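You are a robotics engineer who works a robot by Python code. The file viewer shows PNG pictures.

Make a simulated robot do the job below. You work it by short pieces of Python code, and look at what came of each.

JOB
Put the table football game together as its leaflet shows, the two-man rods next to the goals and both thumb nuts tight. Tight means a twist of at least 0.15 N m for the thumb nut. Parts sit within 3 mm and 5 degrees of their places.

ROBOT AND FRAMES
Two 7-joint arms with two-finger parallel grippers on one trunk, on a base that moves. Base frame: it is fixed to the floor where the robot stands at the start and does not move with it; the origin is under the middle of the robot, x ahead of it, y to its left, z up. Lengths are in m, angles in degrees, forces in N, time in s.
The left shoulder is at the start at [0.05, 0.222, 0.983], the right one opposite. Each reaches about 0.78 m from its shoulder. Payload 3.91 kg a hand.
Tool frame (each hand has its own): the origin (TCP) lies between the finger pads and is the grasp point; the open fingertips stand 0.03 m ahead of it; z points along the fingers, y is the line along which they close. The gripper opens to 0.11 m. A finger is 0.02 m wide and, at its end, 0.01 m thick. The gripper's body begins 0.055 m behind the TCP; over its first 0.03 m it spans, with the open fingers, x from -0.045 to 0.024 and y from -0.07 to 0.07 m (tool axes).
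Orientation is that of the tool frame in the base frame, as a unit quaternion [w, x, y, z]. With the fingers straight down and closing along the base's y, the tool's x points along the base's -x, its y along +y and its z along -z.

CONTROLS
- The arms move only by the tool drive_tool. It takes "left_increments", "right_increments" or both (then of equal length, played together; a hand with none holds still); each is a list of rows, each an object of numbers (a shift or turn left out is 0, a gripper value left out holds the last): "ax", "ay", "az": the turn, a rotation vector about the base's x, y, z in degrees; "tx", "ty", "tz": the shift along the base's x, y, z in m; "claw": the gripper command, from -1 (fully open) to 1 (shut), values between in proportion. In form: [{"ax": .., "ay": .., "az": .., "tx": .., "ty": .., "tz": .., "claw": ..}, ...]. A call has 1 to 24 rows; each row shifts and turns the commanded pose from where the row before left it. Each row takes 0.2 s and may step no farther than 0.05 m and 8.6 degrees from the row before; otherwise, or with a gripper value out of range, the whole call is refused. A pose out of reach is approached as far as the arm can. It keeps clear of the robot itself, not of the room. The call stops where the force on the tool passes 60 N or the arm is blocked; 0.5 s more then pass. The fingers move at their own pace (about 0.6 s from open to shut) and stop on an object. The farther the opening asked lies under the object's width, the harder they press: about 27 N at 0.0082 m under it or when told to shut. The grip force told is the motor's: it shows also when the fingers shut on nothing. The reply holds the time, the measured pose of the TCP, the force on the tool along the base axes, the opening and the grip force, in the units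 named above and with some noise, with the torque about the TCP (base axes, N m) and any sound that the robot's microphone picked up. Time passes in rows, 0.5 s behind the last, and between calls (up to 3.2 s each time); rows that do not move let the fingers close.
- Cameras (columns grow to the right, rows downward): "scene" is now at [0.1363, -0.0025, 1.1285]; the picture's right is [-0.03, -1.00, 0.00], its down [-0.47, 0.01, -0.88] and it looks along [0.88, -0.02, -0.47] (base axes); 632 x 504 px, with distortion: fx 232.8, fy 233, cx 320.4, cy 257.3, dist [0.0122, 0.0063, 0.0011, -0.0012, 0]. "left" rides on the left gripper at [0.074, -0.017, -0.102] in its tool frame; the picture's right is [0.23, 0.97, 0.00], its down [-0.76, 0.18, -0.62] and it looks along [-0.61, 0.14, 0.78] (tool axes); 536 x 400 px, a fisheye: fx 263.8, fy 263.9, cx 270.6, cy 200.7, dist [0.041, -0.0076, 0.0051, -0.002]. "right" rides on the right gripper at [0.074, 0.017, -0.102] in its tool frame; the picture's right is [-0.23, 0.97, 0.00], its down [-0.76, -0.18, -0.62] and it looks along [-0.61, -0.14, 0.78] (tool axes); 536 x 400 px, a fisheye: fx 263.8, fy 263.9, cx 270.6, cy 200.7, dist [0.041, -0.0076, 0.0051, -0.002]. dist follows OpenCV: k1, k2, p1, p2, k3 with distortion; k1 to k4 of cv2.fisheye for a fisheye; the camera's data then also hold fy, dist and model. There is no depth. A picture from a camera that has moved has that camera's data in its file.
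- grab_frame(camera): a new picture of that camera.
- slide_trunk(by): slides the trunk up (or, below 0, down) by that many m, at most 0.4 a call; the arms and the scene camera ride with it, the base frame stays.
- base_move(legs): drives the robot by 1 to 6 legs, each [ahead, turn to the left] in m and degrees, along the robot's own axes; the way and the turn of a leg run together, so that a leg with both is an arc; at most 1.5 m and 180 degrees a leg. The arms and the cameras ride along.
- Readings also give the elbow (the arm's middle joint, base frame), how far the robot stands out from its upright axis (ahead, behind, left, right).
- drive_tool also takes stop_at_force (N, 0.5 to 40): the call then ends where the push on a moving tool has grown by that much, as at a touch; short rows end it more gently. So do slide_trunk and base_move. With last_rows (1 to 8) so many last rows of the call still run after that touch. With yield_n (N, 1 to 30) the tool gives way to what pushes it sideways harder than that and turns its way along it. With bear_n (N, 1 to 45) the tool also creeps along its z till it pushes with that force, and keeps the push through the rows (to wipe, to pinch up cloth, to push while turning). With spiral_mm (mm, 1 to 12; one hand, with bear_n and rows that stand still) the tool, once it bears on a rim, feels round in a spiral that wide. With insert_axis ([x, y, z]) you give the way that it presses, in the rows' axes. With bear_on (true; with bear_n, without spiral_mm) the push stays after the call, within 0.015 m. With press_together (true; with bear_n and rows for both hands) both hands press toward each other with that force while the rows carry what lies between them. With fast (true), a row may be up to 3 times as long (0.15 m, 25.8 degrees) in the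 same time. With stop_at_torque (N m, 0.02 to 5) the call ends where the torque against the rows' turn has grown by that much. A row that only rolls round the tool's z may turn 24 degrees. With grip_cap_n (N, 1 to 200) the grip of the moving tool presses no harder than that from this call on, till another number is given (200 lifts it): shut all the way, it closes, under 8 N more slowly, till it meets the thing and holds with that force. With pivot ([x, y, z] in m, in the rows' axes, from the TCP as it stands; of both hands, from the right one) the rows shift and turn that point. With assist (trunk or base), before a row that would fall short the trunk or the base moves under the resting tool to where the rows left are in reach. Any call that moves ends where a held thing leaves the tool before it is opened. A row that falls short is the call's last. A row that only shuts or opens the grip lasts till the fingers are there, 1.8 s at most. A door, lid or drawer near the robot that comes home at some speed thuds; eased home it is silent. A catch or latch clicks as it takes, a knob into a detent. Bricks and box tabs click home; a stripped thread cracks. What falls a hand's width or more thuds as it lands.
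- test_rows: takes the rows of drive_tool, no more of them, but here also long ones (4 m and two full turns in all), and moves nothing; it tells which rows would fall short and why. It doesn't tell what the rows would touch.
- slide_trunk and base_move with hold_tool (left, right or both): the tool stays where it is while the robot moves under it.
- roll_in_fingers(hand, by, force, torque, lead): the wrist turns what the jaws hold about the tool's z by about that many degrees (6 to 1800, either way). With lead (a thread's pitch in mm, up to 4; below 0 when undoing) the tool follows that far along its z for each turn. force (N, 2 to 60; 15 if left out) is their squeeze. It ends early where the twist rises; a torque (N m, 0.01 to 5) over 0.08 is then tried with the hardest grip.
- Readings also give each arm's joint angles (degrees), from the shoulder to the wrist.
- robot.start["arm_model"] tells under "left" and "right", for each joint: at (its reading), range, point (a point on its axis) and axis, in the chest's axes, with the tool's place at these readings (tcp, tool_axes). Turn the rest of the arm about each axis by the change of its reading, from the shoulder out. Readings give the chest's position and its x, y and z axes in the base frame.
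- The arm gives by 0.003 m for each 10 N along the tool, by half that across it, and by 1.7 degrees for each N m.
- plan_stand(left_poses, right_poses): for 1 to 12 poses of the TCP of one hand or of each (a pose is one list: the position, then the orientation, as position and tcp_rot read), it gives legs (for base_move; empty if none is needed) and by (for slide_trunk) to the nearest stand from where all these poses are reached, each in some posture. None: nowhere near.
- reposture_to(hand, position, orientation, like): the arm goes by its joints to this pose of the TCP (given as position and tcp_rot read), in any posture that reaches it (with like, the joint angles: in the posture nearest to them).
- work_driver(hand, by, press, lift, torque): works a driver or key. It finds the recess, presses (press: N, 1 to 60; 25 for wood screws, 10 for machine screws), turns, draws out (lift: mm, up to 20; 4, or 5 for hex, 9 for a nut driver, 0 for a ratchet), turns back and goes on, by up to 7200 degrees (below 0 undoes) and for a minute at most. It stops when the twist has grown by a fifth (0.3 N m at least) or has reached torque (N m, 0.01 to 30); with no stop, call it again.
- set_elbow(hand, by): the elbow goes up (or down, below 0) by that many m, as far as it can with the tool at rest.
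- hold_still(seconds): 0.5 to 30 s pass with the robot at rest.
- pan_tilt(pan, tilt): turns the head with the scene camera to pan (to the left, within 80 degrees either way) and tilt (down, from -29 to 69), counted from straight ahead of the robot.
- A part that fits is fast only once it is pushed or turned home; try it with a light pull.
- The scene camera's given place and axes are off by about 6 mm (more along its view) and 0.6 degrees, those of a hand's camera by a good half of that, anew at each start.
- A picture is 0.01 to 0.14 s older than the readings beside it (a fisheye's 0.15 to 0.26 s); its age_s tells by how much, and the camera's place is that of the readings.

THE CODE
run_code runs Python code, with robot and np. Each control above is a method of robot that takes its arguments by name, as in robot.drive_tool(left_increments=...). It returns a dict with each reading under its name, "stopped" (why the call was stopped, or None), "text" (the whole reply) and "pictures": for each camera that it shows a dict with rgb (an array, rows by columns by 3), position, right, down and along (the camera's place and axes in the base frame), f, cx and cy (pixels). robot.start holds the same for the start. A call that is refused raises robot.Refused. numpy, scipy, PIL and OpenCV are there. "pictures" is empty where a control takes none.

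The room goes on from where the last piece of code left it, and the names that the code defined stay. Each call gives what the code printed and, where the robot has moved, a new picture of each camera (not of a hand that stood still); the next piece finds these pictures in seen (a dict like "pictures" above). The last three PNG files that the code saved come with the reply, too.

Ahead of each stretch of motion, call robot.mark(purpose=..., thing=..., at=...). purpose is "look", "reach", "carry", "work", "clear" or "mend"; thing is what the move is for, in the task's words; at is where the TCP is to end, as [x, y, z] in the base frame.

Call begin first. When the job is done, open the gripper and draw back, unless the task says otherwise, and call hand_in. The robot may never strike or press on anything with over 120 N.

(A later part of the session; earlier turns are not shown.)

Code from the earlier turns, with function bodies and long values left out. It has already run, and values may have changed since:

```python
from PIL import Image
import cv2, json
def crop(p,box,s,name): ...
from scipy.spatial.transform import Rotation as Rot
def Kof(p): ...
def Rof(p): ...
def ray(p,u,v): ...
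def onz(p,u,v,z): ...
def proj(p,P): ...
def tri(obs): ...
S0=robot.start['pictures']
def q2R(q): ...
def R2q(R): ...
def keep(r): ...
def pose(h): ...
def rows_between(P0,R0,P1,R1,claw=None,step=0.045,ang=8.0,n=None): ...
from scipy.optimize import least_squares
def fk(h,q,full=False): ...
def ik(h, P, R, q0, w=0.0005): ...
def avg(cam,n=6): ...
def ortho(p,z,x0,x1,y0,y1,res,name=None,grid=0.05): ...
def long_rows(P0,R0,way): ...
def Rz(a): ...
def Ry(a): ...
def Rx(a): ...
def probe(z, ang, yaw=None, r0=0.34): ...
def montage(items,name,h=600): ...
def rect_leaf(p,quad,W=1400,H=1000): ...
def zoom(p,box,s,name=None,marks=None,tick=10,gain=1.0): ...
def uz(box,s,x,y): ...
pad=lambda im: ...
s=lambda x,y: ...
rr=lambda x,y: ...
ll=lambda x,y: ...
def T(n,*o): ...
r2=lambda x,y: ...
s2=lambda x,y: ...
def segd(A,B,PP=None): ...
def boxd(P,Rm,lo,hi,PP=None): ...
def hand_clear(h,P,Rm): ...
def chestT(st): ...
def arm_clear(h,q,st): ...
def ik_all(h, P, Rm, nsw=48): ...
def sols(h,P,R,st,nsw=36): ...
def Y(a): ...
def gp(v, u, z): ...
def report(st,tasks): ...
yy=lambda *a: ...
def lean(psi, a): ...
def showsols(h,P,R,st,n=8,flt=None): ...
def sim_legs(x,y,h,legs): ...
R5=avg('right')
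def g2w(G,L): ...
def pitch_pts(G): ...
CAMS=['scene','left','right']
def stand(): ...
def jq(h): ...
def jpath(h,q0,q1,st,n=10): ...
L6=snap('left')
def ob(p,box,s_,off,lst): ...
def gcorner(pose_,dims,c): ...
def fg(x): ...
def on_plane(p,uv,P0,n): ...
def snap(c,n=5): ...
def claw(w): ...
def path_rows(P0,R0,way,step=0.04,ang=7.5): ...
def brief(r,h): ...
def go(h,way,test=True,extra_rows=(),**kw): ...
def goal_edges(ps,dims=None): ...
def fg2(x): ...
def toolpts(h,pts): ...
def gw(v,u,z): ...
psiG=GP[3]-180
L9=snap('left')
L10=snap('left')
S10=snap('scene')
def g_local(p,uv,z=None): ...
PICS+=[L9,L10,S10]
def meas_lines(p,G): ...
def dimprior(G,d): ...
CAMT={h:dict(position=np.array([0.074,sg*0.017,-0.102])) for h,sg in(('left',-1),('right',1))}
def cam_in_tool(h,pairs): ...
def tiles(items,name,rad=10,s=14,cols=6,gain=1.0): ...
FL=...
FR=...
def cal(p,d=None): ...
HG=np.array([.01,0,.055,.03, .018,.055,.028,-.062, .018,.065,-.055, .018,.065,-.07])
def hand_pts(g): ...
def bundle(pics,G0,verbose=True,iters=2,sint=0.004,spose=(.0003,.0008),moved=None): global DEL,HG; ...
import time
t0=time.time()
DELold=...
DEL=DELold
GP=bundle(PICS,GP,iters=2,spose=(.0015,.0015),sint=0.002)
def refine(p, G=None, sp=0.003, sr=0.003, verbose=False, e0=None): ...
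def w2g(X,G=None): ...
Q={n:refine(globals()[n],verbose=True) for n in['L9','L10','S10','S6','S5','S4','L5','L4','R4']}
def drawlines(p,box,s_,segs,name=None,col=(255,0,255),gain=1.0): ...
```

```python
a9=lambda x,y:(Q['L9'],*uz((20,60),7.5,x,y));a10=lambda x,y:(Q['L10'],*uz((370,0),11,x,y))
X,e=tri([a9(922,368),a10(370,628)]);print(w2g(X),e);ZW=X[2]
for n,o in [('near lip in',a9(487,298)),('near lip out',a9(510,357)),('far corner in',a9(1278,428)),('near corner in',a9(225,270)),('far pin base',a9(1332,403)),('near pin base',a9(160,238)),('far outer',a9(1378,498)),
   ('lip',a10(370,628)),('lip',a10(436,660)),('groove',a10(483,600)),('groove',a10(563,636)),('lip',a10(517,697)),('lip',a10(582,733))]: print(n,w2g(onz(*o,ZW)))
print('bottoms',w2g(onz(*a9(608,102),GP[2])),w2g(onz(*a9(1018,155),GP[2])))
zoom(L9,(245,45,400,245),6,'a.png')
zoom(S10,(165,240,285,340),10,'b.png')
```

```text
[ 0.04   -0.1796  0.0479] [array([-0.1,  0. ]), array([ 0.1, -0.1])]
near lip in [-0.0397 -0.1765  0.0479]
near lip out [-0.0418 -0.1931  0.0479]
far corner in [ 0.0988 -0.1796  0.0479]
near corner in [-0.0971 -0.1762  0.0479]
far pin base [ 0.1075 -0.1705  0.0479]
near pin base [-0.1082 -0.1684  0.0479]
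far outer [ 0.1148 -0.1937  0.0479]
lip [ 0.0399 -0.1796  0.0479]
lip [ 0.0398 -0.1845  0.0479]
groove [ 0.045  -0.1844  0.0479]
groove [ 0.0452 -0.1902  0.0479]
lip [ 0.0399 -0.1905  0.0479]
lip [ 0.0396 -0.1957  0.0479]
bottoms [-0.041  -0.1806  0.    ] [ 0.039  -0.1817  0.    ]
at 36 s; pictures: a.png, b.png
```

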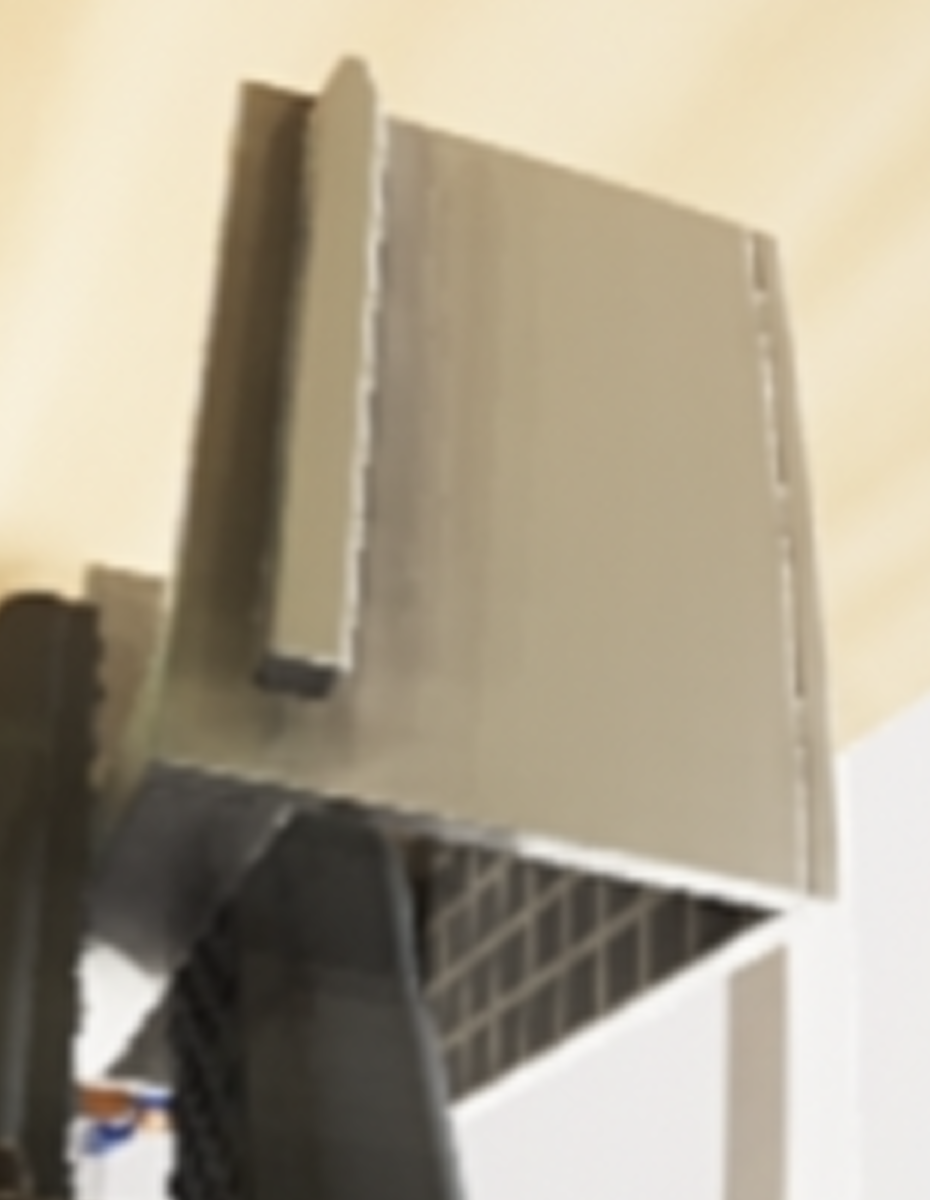

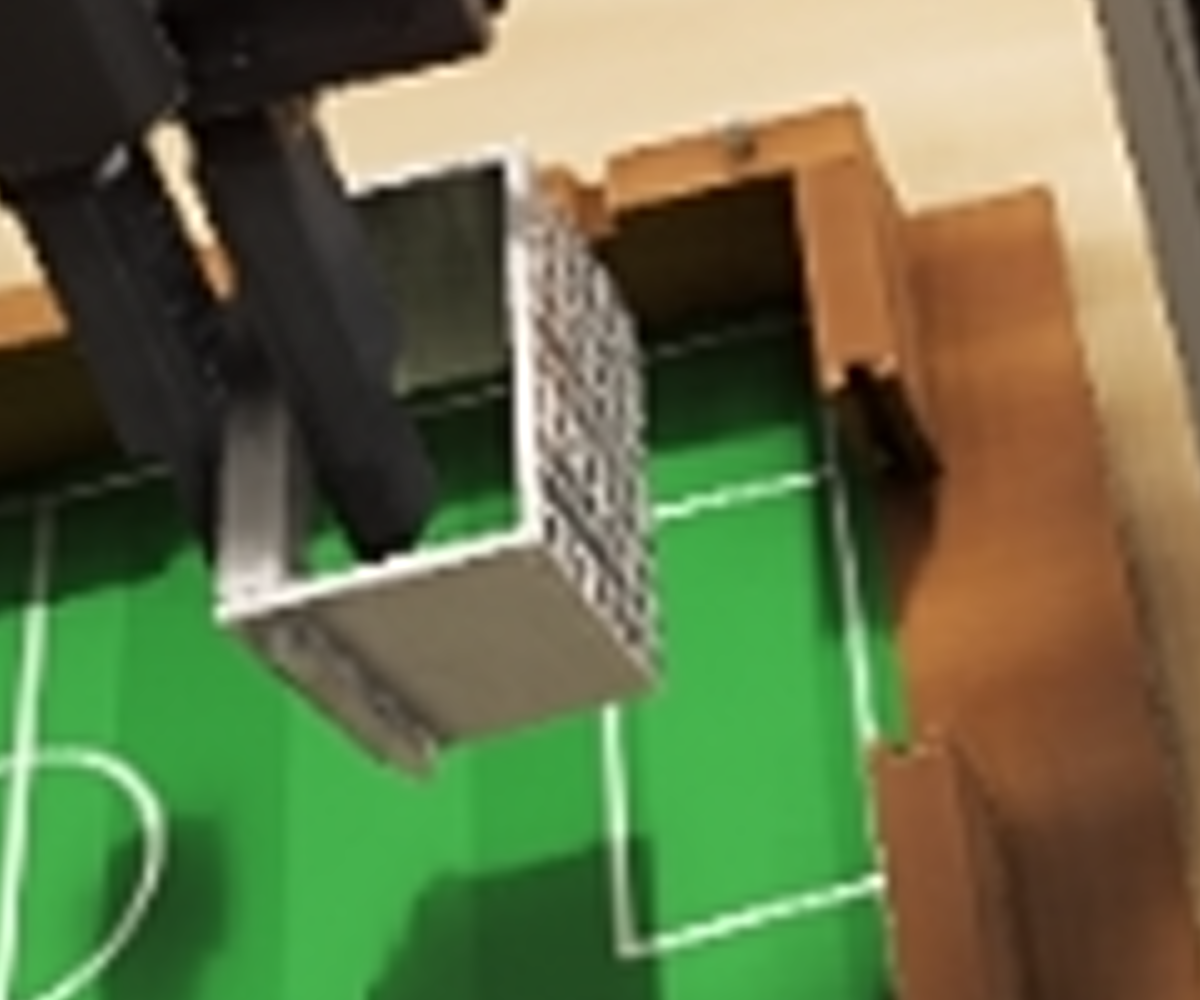

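```python
def tcp_from(q,h):
    # tool pose from a calibrated (and maybe refined) hand picture
    c=cal(CAMT[h]);Rt=Rot.from_matrix(Rof(q)@Rof(c).T);return q['position']-Rt.apply(c['position']),Rt
def gl(c,D):  # goal-local point; D: depth, length, height
    return np.array([c[0]*D[0]/2,c[1]*D[1]/2,c[2]*D[2]])
def fit_goal(obs,x0,D0,sD=0.0007,prior=None):
    def f(x):
        R=Rot.from_rotvec(x[3:6])*Rz(x0[3]);D=x[6:]
        r_=np.concatenate([(proj(p,x[:3]+R.apply(gl(c,D)))[0]-uv)/0.5 for p,uv,c in obs])
        return np.r_[r_,(D-D0)/sD,prior(x[:3],R,D) if prior else []]
    s_=least_squares(f,np.r_[x0[:3],0,0,0,D0],x_scale=1e-3,loss='soft_l1',f_scale=2);x=s_.x
    sd=np.sqrt(np.diag(np.linalg.inv(s_.jac.T@s_.jac)))
    print('res px',(s_.fun[:2*len(obs)]*.5).round(1),'D',x[6:],'sd mm',(sd[:3]*1e3).round(2),np.degrees(sd[3:6]).round(2))
    return x[:3],Rot.from_rotvec(x[3:6])*Rz(x0[3]),x[6:]
TX=(0.024-0.008)/0.024; TY=0.044/0.039
handobs=[((1,-1,0),(243,80)),((-1,-1,0),(776,238)),((1,-1,1),(148,760)),((-1,-1,1),(836,897)),((1,1,0),(86,565))]
obs=ob(Q['L10'],(245,45),6,0,handobs)+ob(Q['S10'],(165,240),10,0,[((1,1,1),(218,612)),((-1,1,1),(537,535)),((-1,-1,1),(520,140)),((-1,1,0),(660,688))])
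Pt,Rt=tcp_from(Q['L10'],'left');print('tcp (vision)',Pt,'reading',pose('left')[0])
gO,gR_,D=fit_goal(obs,np.r_[Pt-[0,.02,.058],GP[3]+90],np.array([.048,.078,.0625]))
print('in game',w2g(gO),(Rz(GP[3]+90).inv()*gR_).as_rotvec(degrees=True))
print('tcp in goal',gR_.inv().apply(Pt-gO),'tool y in goal',gR_.inv().apply(Rt.apply([0,1,0])))
for uv in [(352,55),(272,652),(352,670)]:
    print(gR_.inv().apply(on_plane(Q['L10'],uz((245,45),6,*uv),gO+gR_.apply([0,-.0435,0]),gR_.apply([0,1,0]))-gO))
for uv in [(257,680),(330,697)]:
    print(gR_.inv().apply(on_plane(Q['L10'],uz((245,45),6,*uv),gO+gR_.apply([0,-.039,0]),gR_.apply([0,1,0]))-gO))
```

```text
tcp (vision) [ 0.7754 -0.1118  0.9138] reading [ 0.7747 -0.1134  0.9142]
res px [-0.3 -0.3 -0.2 -0.2  0.3 -0.3  0.3  0.7  0.3  0.3 -0.6  0.7  0.1  0.1 -0.4  0.8  0.1 -0.1] D [0.0476 0.0768 0.0617] sd mm [0.5  0.21 0.46] [0.18 0.35 0.22]
in game [ 0.0013 -0.1293  0.0863] [-0.4846 -0.3123  0.5306]
tcp in goal [ 0.0191 -0.0056  0.0577] tool y in goal [-1.      0.0001  0.0006]
[ 0.0161 -0.0435 -0.    ]
[ 0.0181 -0.0435  0.0558]
[ 0.0132 -0.0435  0.0559]
[ 0.0179 -0.039   0.0553]
[ 0.0132 -0.039   0.0554]
at 36 s; pictures: none, as the robot has not moved
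```

```python
GD1=D.copy()
INH=(Rt.inv().apply(gO-Pt),Rt.inv()*gR_)   # goal in the tool frame
def tool_for(O,Rg,inh):
    Rt=Rg*inh[1].inv();return O-Rt.apply(inh[0]),Rt
def move_vis(h,q,targets,opts=None,**kw):
    # targets are tool poses in the picture-refined frame; rows are differences from the pose seen in q
    Pv,Rv=tcp_from(q,h);P,R=pose(h);way=[]
    for i,(Pt_,Rt_) in enumerate(targets):
        way.append((P+(Pt_-Pv),(Rt_*Rv.inv())*R,(opts[i] if opts else {})))
    return go(h,way,**kw)
RgR=Rz(GP[3]+90)
T1=tool_for(g2w(GP,[0,-0.2033,0.055])[0],RgR,INH)
print(T1[0],hand_clear('left',T1[0],T1[1].as_matrix()))
r=move_vis('left',Q['L10'],[T1],[dict(step=0.015)])
L11=snap('left');S11=snap('scene')
q=refine(L11,verbose=True,e0=Q['L10']['e']);qs=refine(S11,verbose=True)
def game_segs(G=None):
    G=GP if G is None else G;H=0.048;S=[]
    def poly(pts,close=False):
        W=g2w(G,np.array(pts,float))
        for i in range(len(W)-1+close): S.append((W[i],W[(i+1)%len(W)]))
    for su in(1,-1):
        for sv in(1,-1):
            poly([(sv*v,su*u,H) for v,u in[(.099,.18),(.04,.18),(.04,.185),(.045,.185),(.045,.191),(.04,.191),(.04,.196),(.115,.196),(.115,.14)]])
            poly([(sv*.04,su*.18,0),(sv*.04,su*.18,H)])
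            poly([(sv*.107,su*.17,H),(sv*.107,su*.17,H+.01)])
    for sv in(1,-1):
        poly([(sv*.107,0,H),(sv*.107,0,H+.024)]);poly([(sv*.099,-.18,H),(sv*.099,.18,H)])
        for u in(-.135,-.045,.045,.135): poly([(sv*.099,u,H),(sv*.115,u,H)])
    return S
drawlines(q,(200,0,460,230),game_segs(),'a.png') if False else drawlines(q,(200,0,460,230),5,game_segs(),'a.png')
drawlines(qs,(200,240,320,360),9,game_segs(),'b.png')
```

```text
[ 0.7666 -0.1851  0.8824] 0.025372951341277487
left P [ 0.7662 -0.1873  0.883 ] F [0.1, 0.0, -0.7] M [-0.05, 0.0, 0.01] w 0.0093 gf 27.0 
  q [79.6, 26.9, -94.6, 92.7, 110.2, -92.6, -111.5] el [0.7799, 0.0719, 1.0885] clr 0.067 0.024 stopped: None t 37.7 chest z 1.1421
  err mm [ 0.4 -0.7  0.2] deg [-0.05 -0.28  0.27]
refine n 47 rms 0.10 shift(world) mm [ 0.5  2.2 -0.8] rot [ 0.02  0.18 -0.39]
refine n 65 rms 0.07 shift(world) mm [ 0.   0.  -0.7] rot [ 0.06  0.01 -0.01]
at 38 s; pictures: scene, left, a.png, b.png
```

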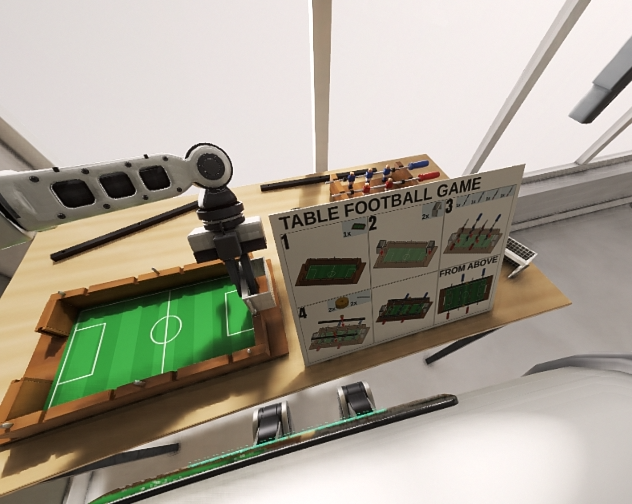

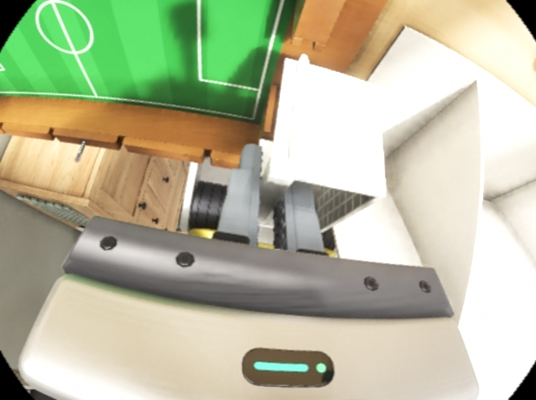

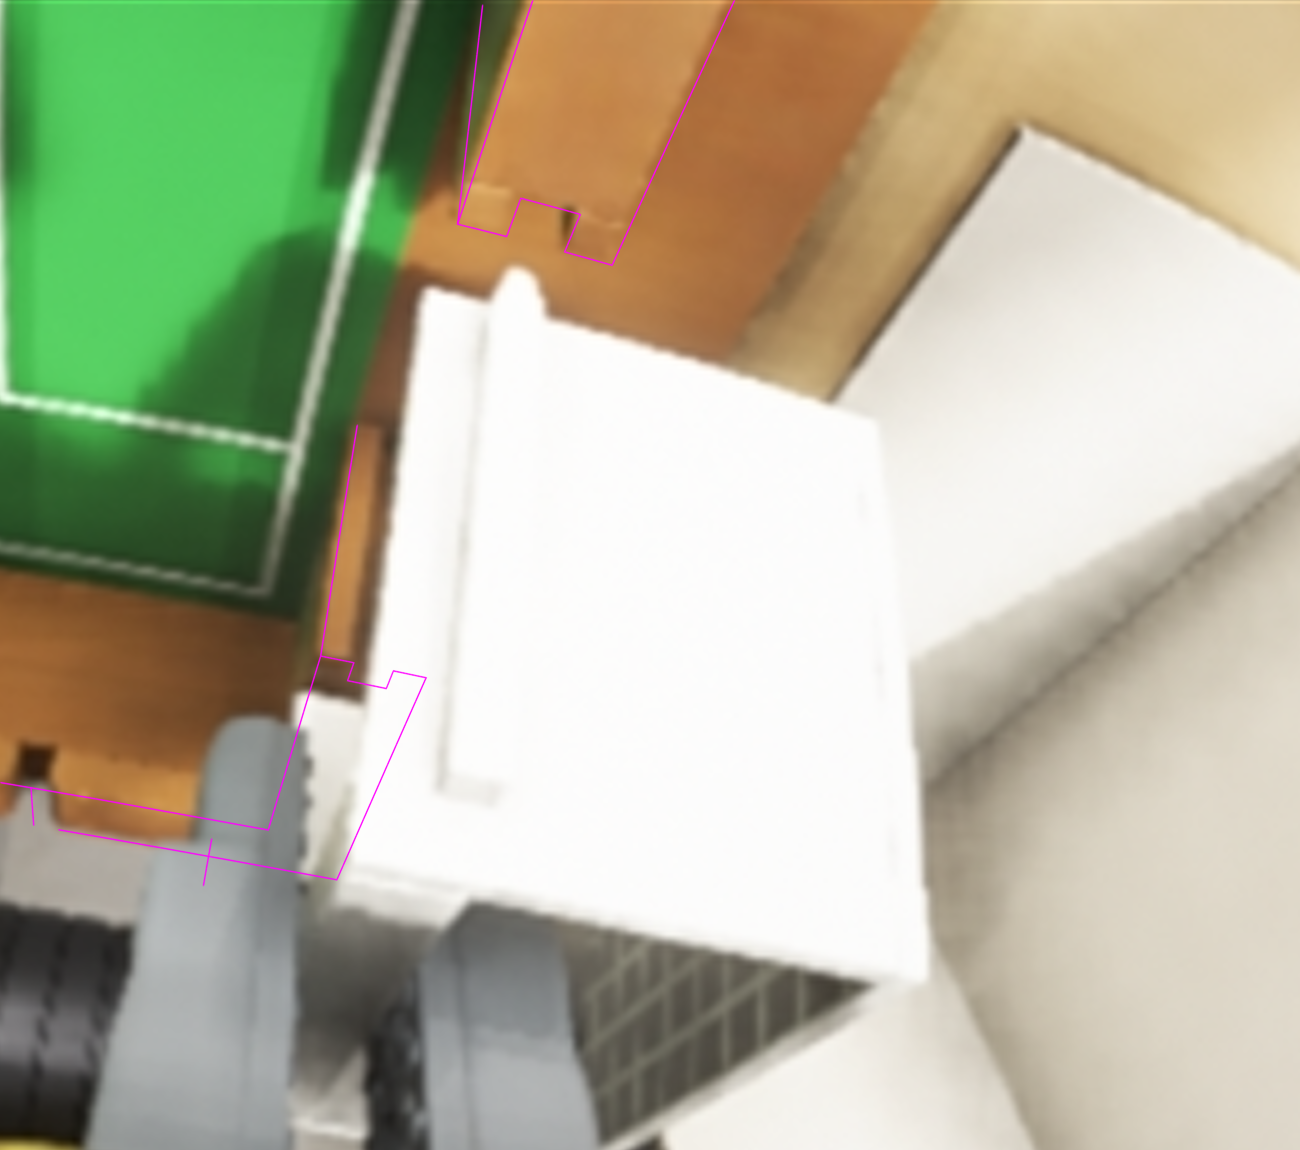

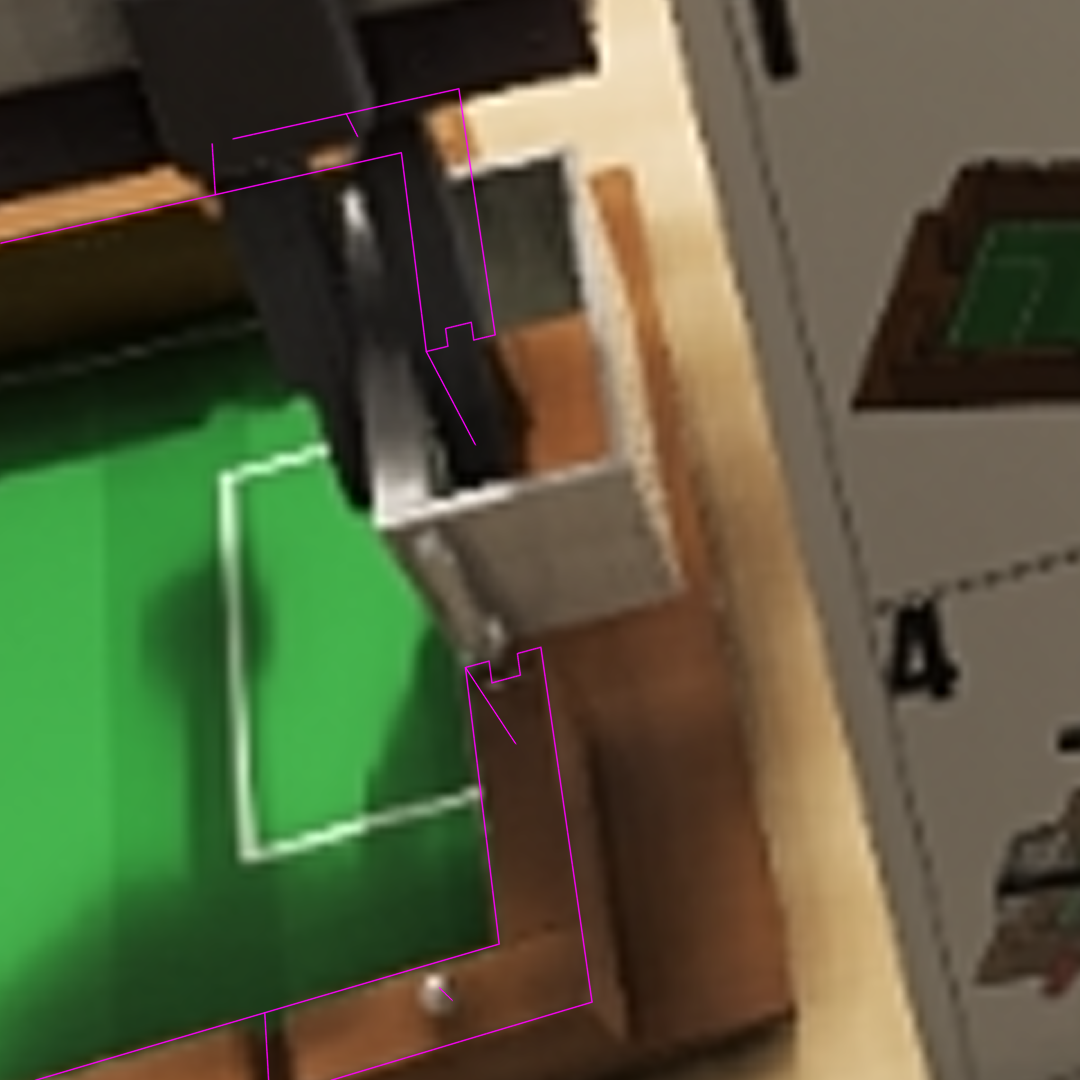

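```python
def held(q,h,inh):
    Pv,Rv=tcp_from(q,h);return Pv+Rv.apply(inh[0]),Rv*inh[1]
O,Rg=held(q,'left',INH);print('goal in game',w2g(O),(RgR.inv()*Rg).as_rotvec(degrees=True))
obs=ob(q,(245,45),6,0,handobs)+ob(qs,(200,240),9,0,[((1,1,1),(376,526)),((-1,1,1),(632,465)),((-1,-1,1),(573,148)),((-1,1,0),(684,592))])
O2_,Rg2,D=fit_goal(obs,np.r_[O,GP[3]+90],GD1,sD=.0004);print('refit',w2g(O2_),(RgR.inv()*Rg2).as_rotvec(degrees=True))
```

```text
goal in game [-0.0011 -0.2017  0.0565] [-0.0588  0.1548 -0.2778]
res px [-0.5  0.4  0.  -0.2  0.3 -0.2  0.4  0.2  1.4 -0.1 -1.1  0.9 -1.   0.3 -1.   0.  -0.9  0.3] D [0.0479 0.0766 0.0617] sd mm [0.43 0.29 0.38] [0.2  0.28 0.32]
refit [-0.0016 -0.2023  0.0557] [-0.3365  0.0504  0.2098]
at 38 s; pictures: none, as the robot has not moved
```

```python
def Tg(z,v=0.0002,u=-0.2032): return tool_for(g2w(GP,[v,u,z])[0],RgR,INH)
robot.mark(purpose='work',thing='goal (slide into the right-end grooves)',at=Tg(0)[0].tolist())
r=move_vis('left',q,[Tg(0.054),Tg(0.042),Tg(0.005),Tg(-0.002)],[dict(n=2),dict(n=6),dict(n=8),dict(n=5)],stop_at_force=5)
L12=snap('left');q=refine(L12,verbose=True,e0=q['e'])
O,Rg=held(q,'left',INH);print('goal in game',w2g(O),(RgR.inv()*Rg).as_rotvec(degrees=True))
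drawlines(q,(200,0,460,230),5,game_segs(),'a.png')
```

```text
left P [ 0.7669 -0.1887  0.8749] F [0.0, -0.4, 0.3] M [-0.02, -0.05, 0.0] w 0.0093 gf 27.1 
  q [78.7, 26.2, -94.7, 91.2, 109.7, -92.5, -112.3] el [0.7771, 0.0732, 1.088] clr 0.067 0.029 stopped: stopped in row 7 (left hand): the force on the tool changed by as much as was asked; the commanded pose now lies on the row's line, as far along as the tool got t 39.7 chest z 1.142
  >> stopped in row 7 (left hand): the force on the tool changed by as much as was asked; the commanded pose now lies on the row's line, as far along as the tool got
  err mm [-0.3  0.3 50.3] deg [ 0.05  0.42 -0.45]
refine n 53 rms 0.09 shift(world) mm [0.9 1.3 0.3] rot [ 0.16  0.14 -0.29]
goal in game [ 0.0006 -0.2056  0.0482] [ 0.2903  0.096  -0.178 ]
at 40 s; pictures: scene, left, a.png
```

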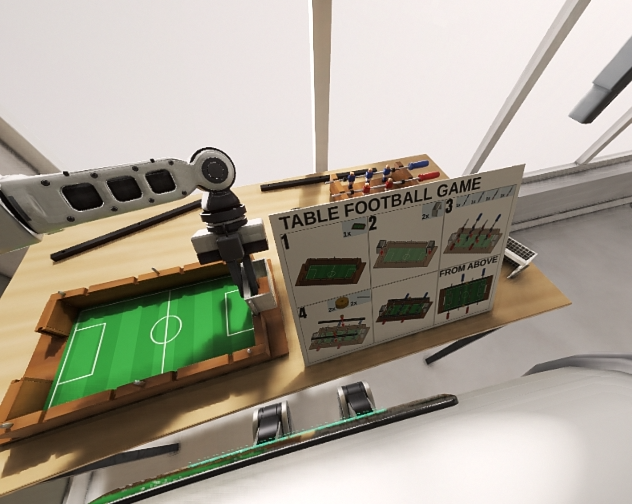

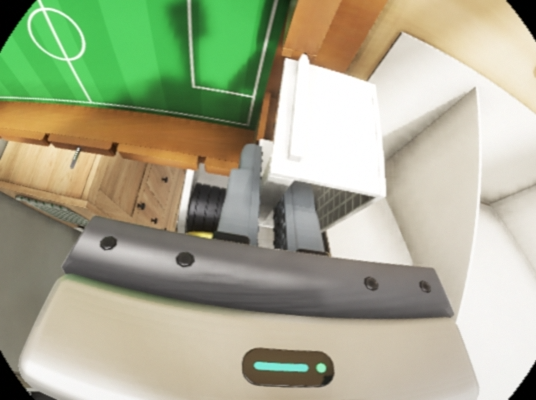

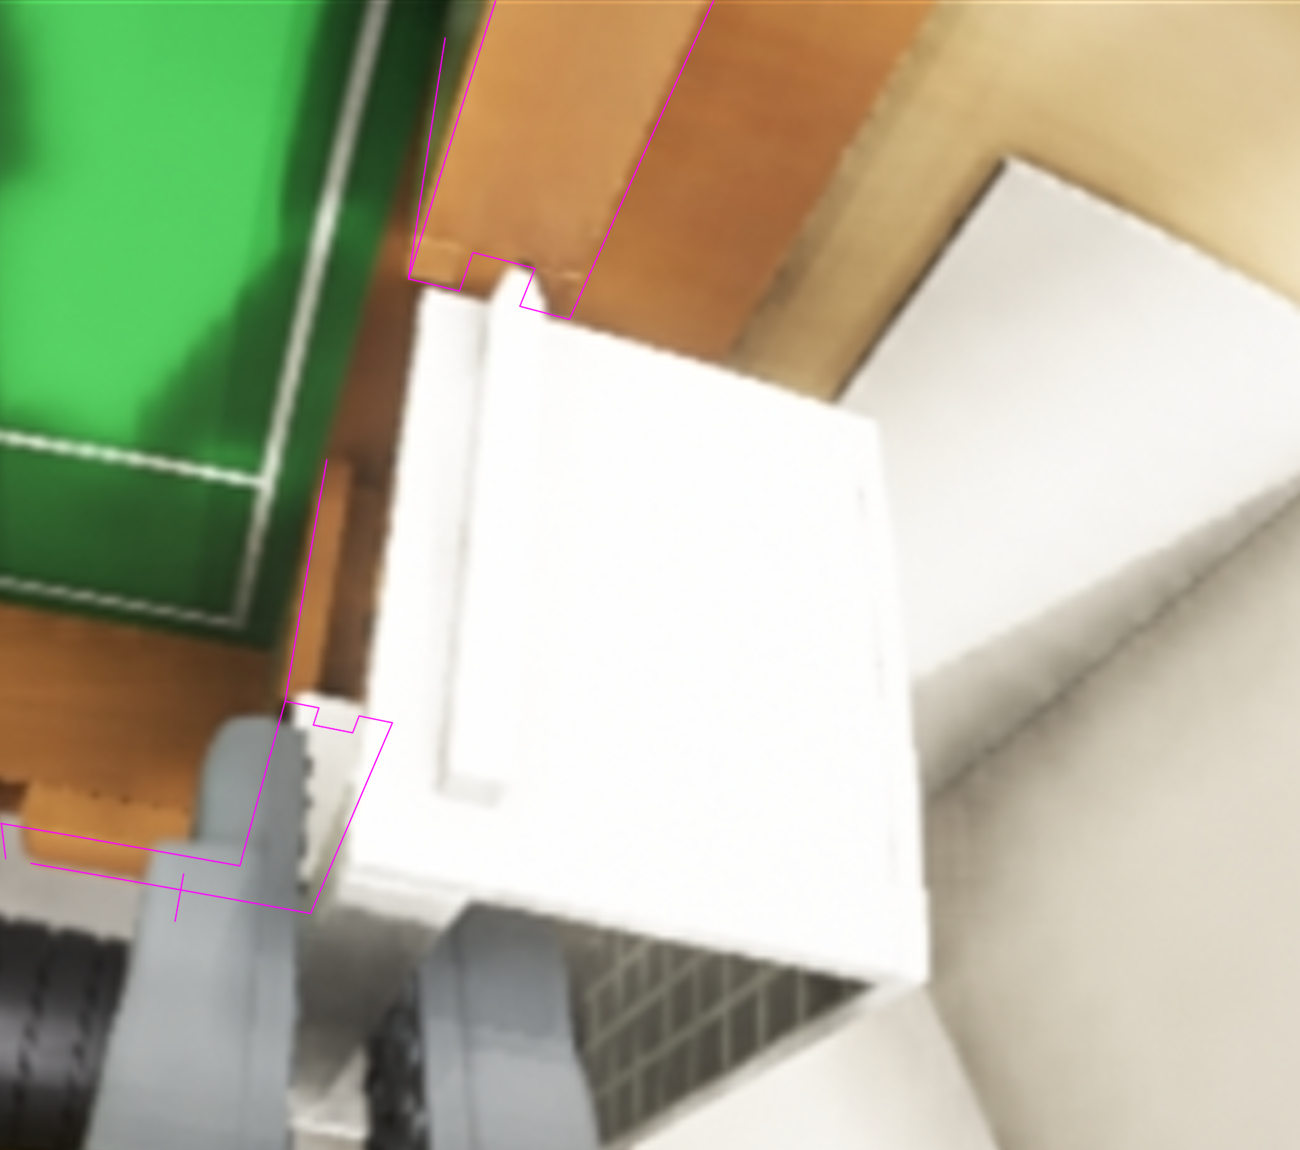

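```python
def tcp_given(p):
    c=CAMT[p['cam']];Rt=Rot.from_matrix(Rof(p)@Rof(c).T);return np.array(p['position'])-Rt.apply(c['position']),Rt
for p_,rd in((L10,[0.7747,-0.1134,0.9142]),(L11,[0.7662,-0.1873,0.883]),(L12,[0.7669,-0.1887,0.8749])):
    P_,R_=tcp_given(p_);print(P_,rd,(R_*lean(psiG,32).inv()).as_rotvec(degrees=True))
    P_,R_=tcp_from(refine(p_),'left');print('   vis',P_,(R_*lean(psiG,32).inv()).as_rotvec(degrees=True))
print(tcp_given(dict(seen['left'],cam='left'))[0] if 'left' in seen else None)
g=robot.grab_frame(camera='left');print(g['text'],g['taken'])
```

```text
[ 0.7742 -0.1121  0.9157] [0.7747, -0.1134, 0.9142] [ 0.0087 -0.2482  0.0602]
   vis [ 0.7754 -0.1118  0.9138] [ 0.2504 -0.2559  0.3313]
[ 0.7654 -0.1862  0.8842] [0.7662, -0.1873, 0.883] [-0.1838  0.0369 -0.0925]
   vis [ 0.7657 -0.1833  0.8838] [-0.1652  0.2186 -0.4782]
[ 0.7665 -0.1895  0.875 ] [0.7669, -0.1887, 0.8749] [-0.2333  0.4208 -0.0889]
   vis [ 0.7673 -0.1874  0.8756] [-0.0684  0.5588 -0.3783]
[ 0.7665 -0.1895  0.875 ]
taken
at 40 s; pictures: none, as the robot has not moved
```

```python
def chk(h,inh,Rref,e0=None,verbose=False):
    p=snap(h,3);q=refine(p,verbose=verbose,e0=e0);O,Rg=held(q,h,inh)
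    print('held in game mm',(w2g(O)*1e3).round(1),(Rz(GP[3]).inv()*(Rg*Rref.inv())*Rz(GP[3])).as_rotvec(degrees=True).round(2),'n',len(q['Mx']));return q
robot.mark(purpose='mend',thing='goal (tongue on the groove lip)',at=Tg(0.048)[0].tolist())
r=move_vis('left',q,[Tg(0.0485,u=-0.2034)],[dict(n=2)])
q=chk('left',INH,RgR,q['e'])
drawlines(q,(250,20,370,160),7,game_segs(),'a.png')
```

```text
left P [ 0.7663 -0.1875  0.8765] F [0.4, 0.3, 0.3] M [0.03, 0.04, 0.01] w 0.0093 gf 26.3 
  q [78.6, 26.8, -94.7, 91.8, 109.7, -92.3, -111.8] el [0.7746, 0.0719, 1.0865] clr 0.068 0.029 stopped: None t 40.3 chest z 1.142
  err mm [-0.1 -1.   1.3] deg [-0.12  0.3   0.44]
held in game mm [  -0.  -204.4   48.1] [-0.08  0.32 -0.1 ] n 52
at 40 s; pictures: scene, a.png
```

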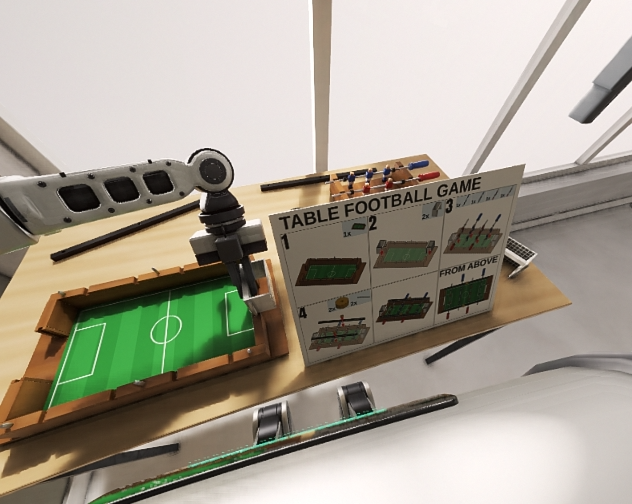

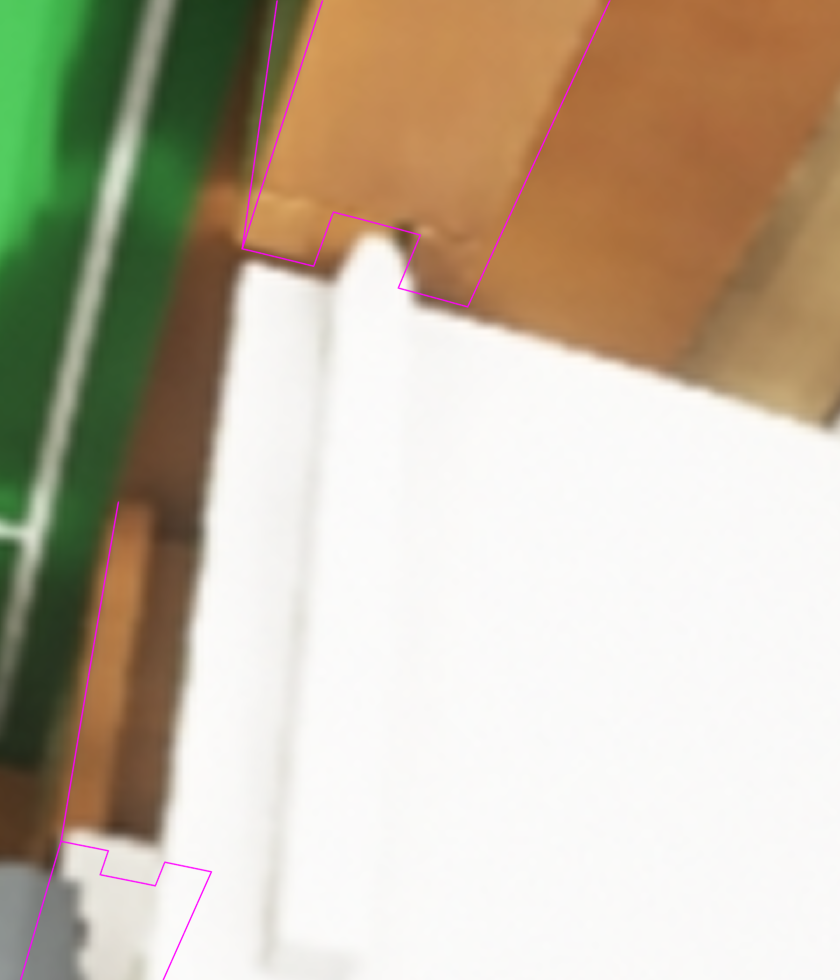

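```python
robot.mark(purpose='work',thing='goal (slide into the right-end grooves)',at=Tg(0)[0].tolist())
r=move_vis('left',q,[Tg(0.040,v=0,u=-0.2036),Tg(0.005,v=0,u=-0.2036),Tg(-0.003,v=0,u=-0.2036)],[dict(n=4),dict(n=8),dict(n=5)],stop_at_force=6)
q=chk('left',INH,RgR,q['e'])
drawlines(q,(200,0,460,230),5,game_segs(),'a.png')
```

```text
left P [ 0.765  -0.187   0.8754] F [0.8, 0.3, 0.6] M [0.05, 0.03, -0.01] w 0.0093 gf 26.7 
  q [78.4, 26.6, -94.6, 91.6, 109.6, -92.5, -111.8] el [0.7812, 0.0738, 1.086] clr 0.067 0.029 stopped: stopped in row 3 (left hand): the force on the tool changed by as much as was asked; the commanded pose now lies on the row's line, as far along as the tool got t 41.4 chest z 1.142
  >> stopped in row 3 (left hand): the force on the tool changed by as much as was asked; the commanded pose now lies on the row's line, as far along as the tool got
  err mm [-1.1 -0.3 49.9] deg [ 0.15  0.32 -0.28]
held in game mm [  -0.4 -203.7   47.4] [0.07 0.45 0.26] n 51
at 41 s; pictures: scene, a.png
```

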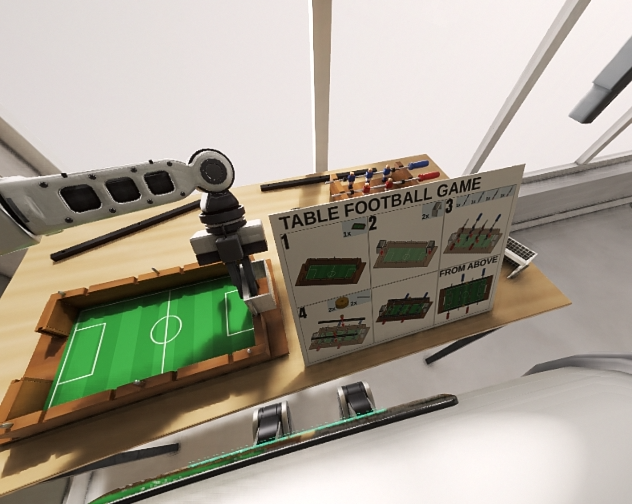

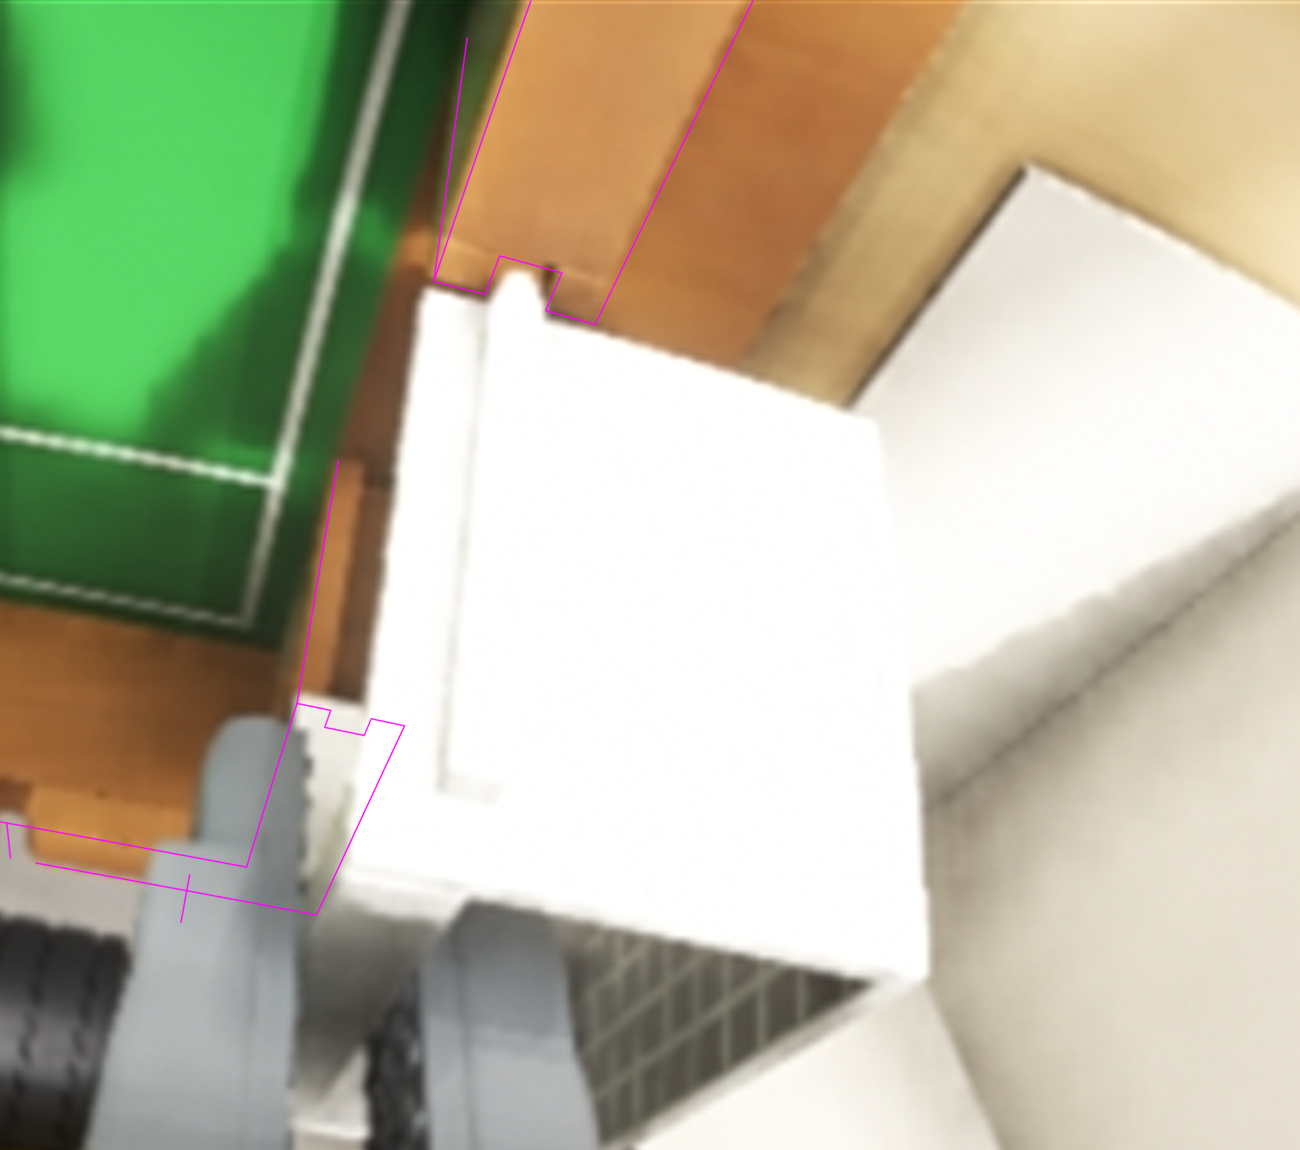

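```python
r=keep(robot.drive_tool(left_increments=[{},{},{}],bear_n=8,spiral_mm=2,insert_axis=[0,0,-1]));brief(r,'left')
q=chk('left',INH,RgR,q['e'])
drawlines(q,(200,0,460,230),5,game_segs(),'a.png')
```

```text
left P [ 0.7656 -0.1881  0.8499] F [1.4, -0.7, 4.5] M [0.01, 0.22, -0.04] w 0.0092 gf 27.2 
  q [73.4, 26.1, -92.5, 89.7, 105.0, -92.4, -112.4] el [0.7759, 0.0688, 1.0628] clr 0.068 0.043 stopped: None t 58.5 chest z 1.1421
  >> left_mean force: [0.51, 0.05, 5.93]
  >> right_mean force: [0.07, 0.0, 0.03]
  >> the left tool went since the first touch: [-0.0002, -0.0011, -0.0264]
held in game mm [  -0.  -204.8   21.5] [-0.16  0.39  0.41] n 50
at 59 s; pictures: scene, left, a.png
```

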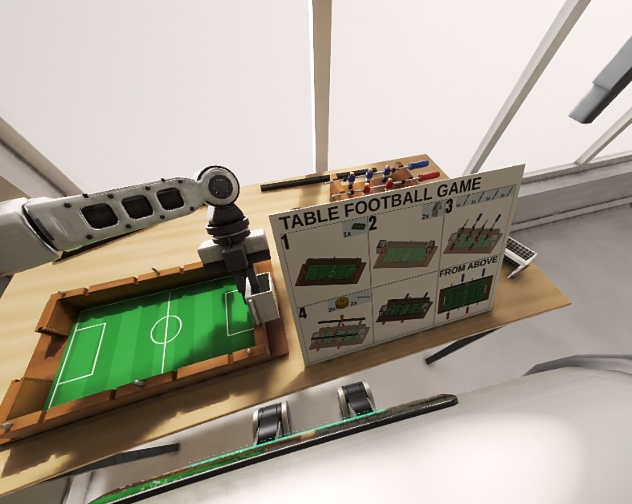

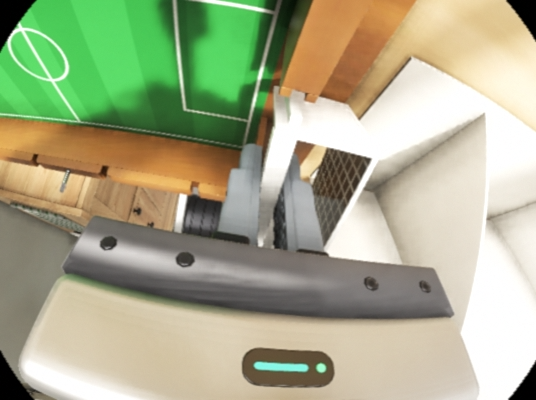

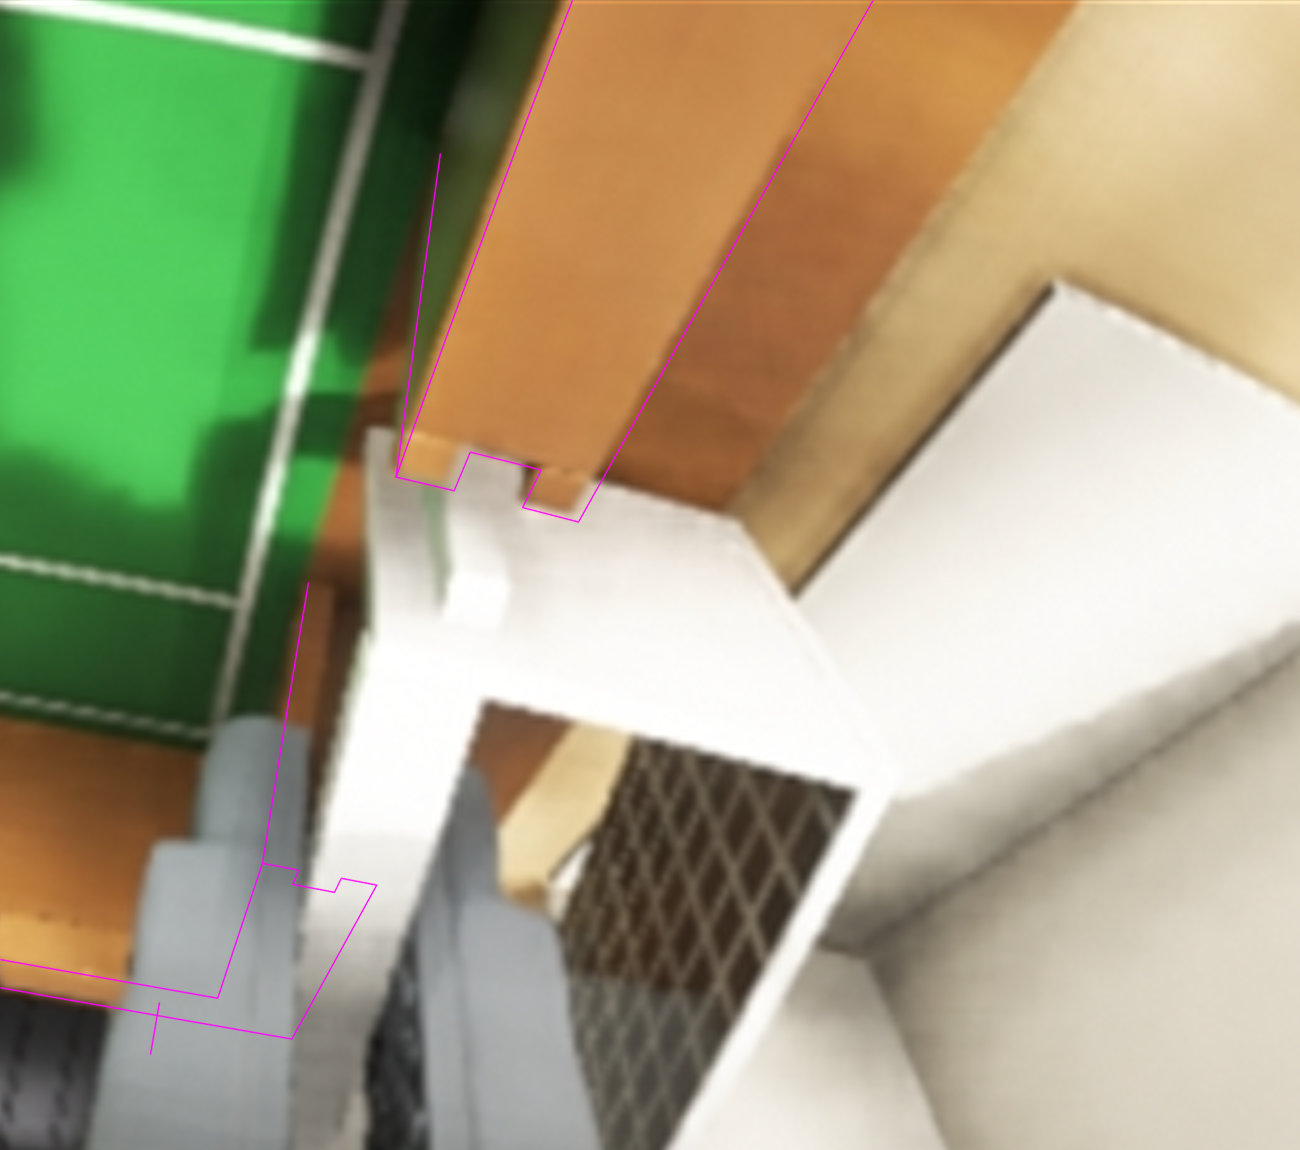

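```python
L13=snap('left');q=refine(L13,e0=q['e']);S13=snap('scene',8);qs=refine(S13,verbose=True)
drawlines(qs,(225,265,300,345),13,game_segs(),'b.png')
zoom(L13,(245,70,400,250),6,'a.png',gain=0.45)
```

```text
refine n 72 rms 0.08 shift(world) mm [-0.1  0.1 -0.4] rot [ 0.04  0.02 -0.01]
at 59 s; pictures: b.png, a.png
```

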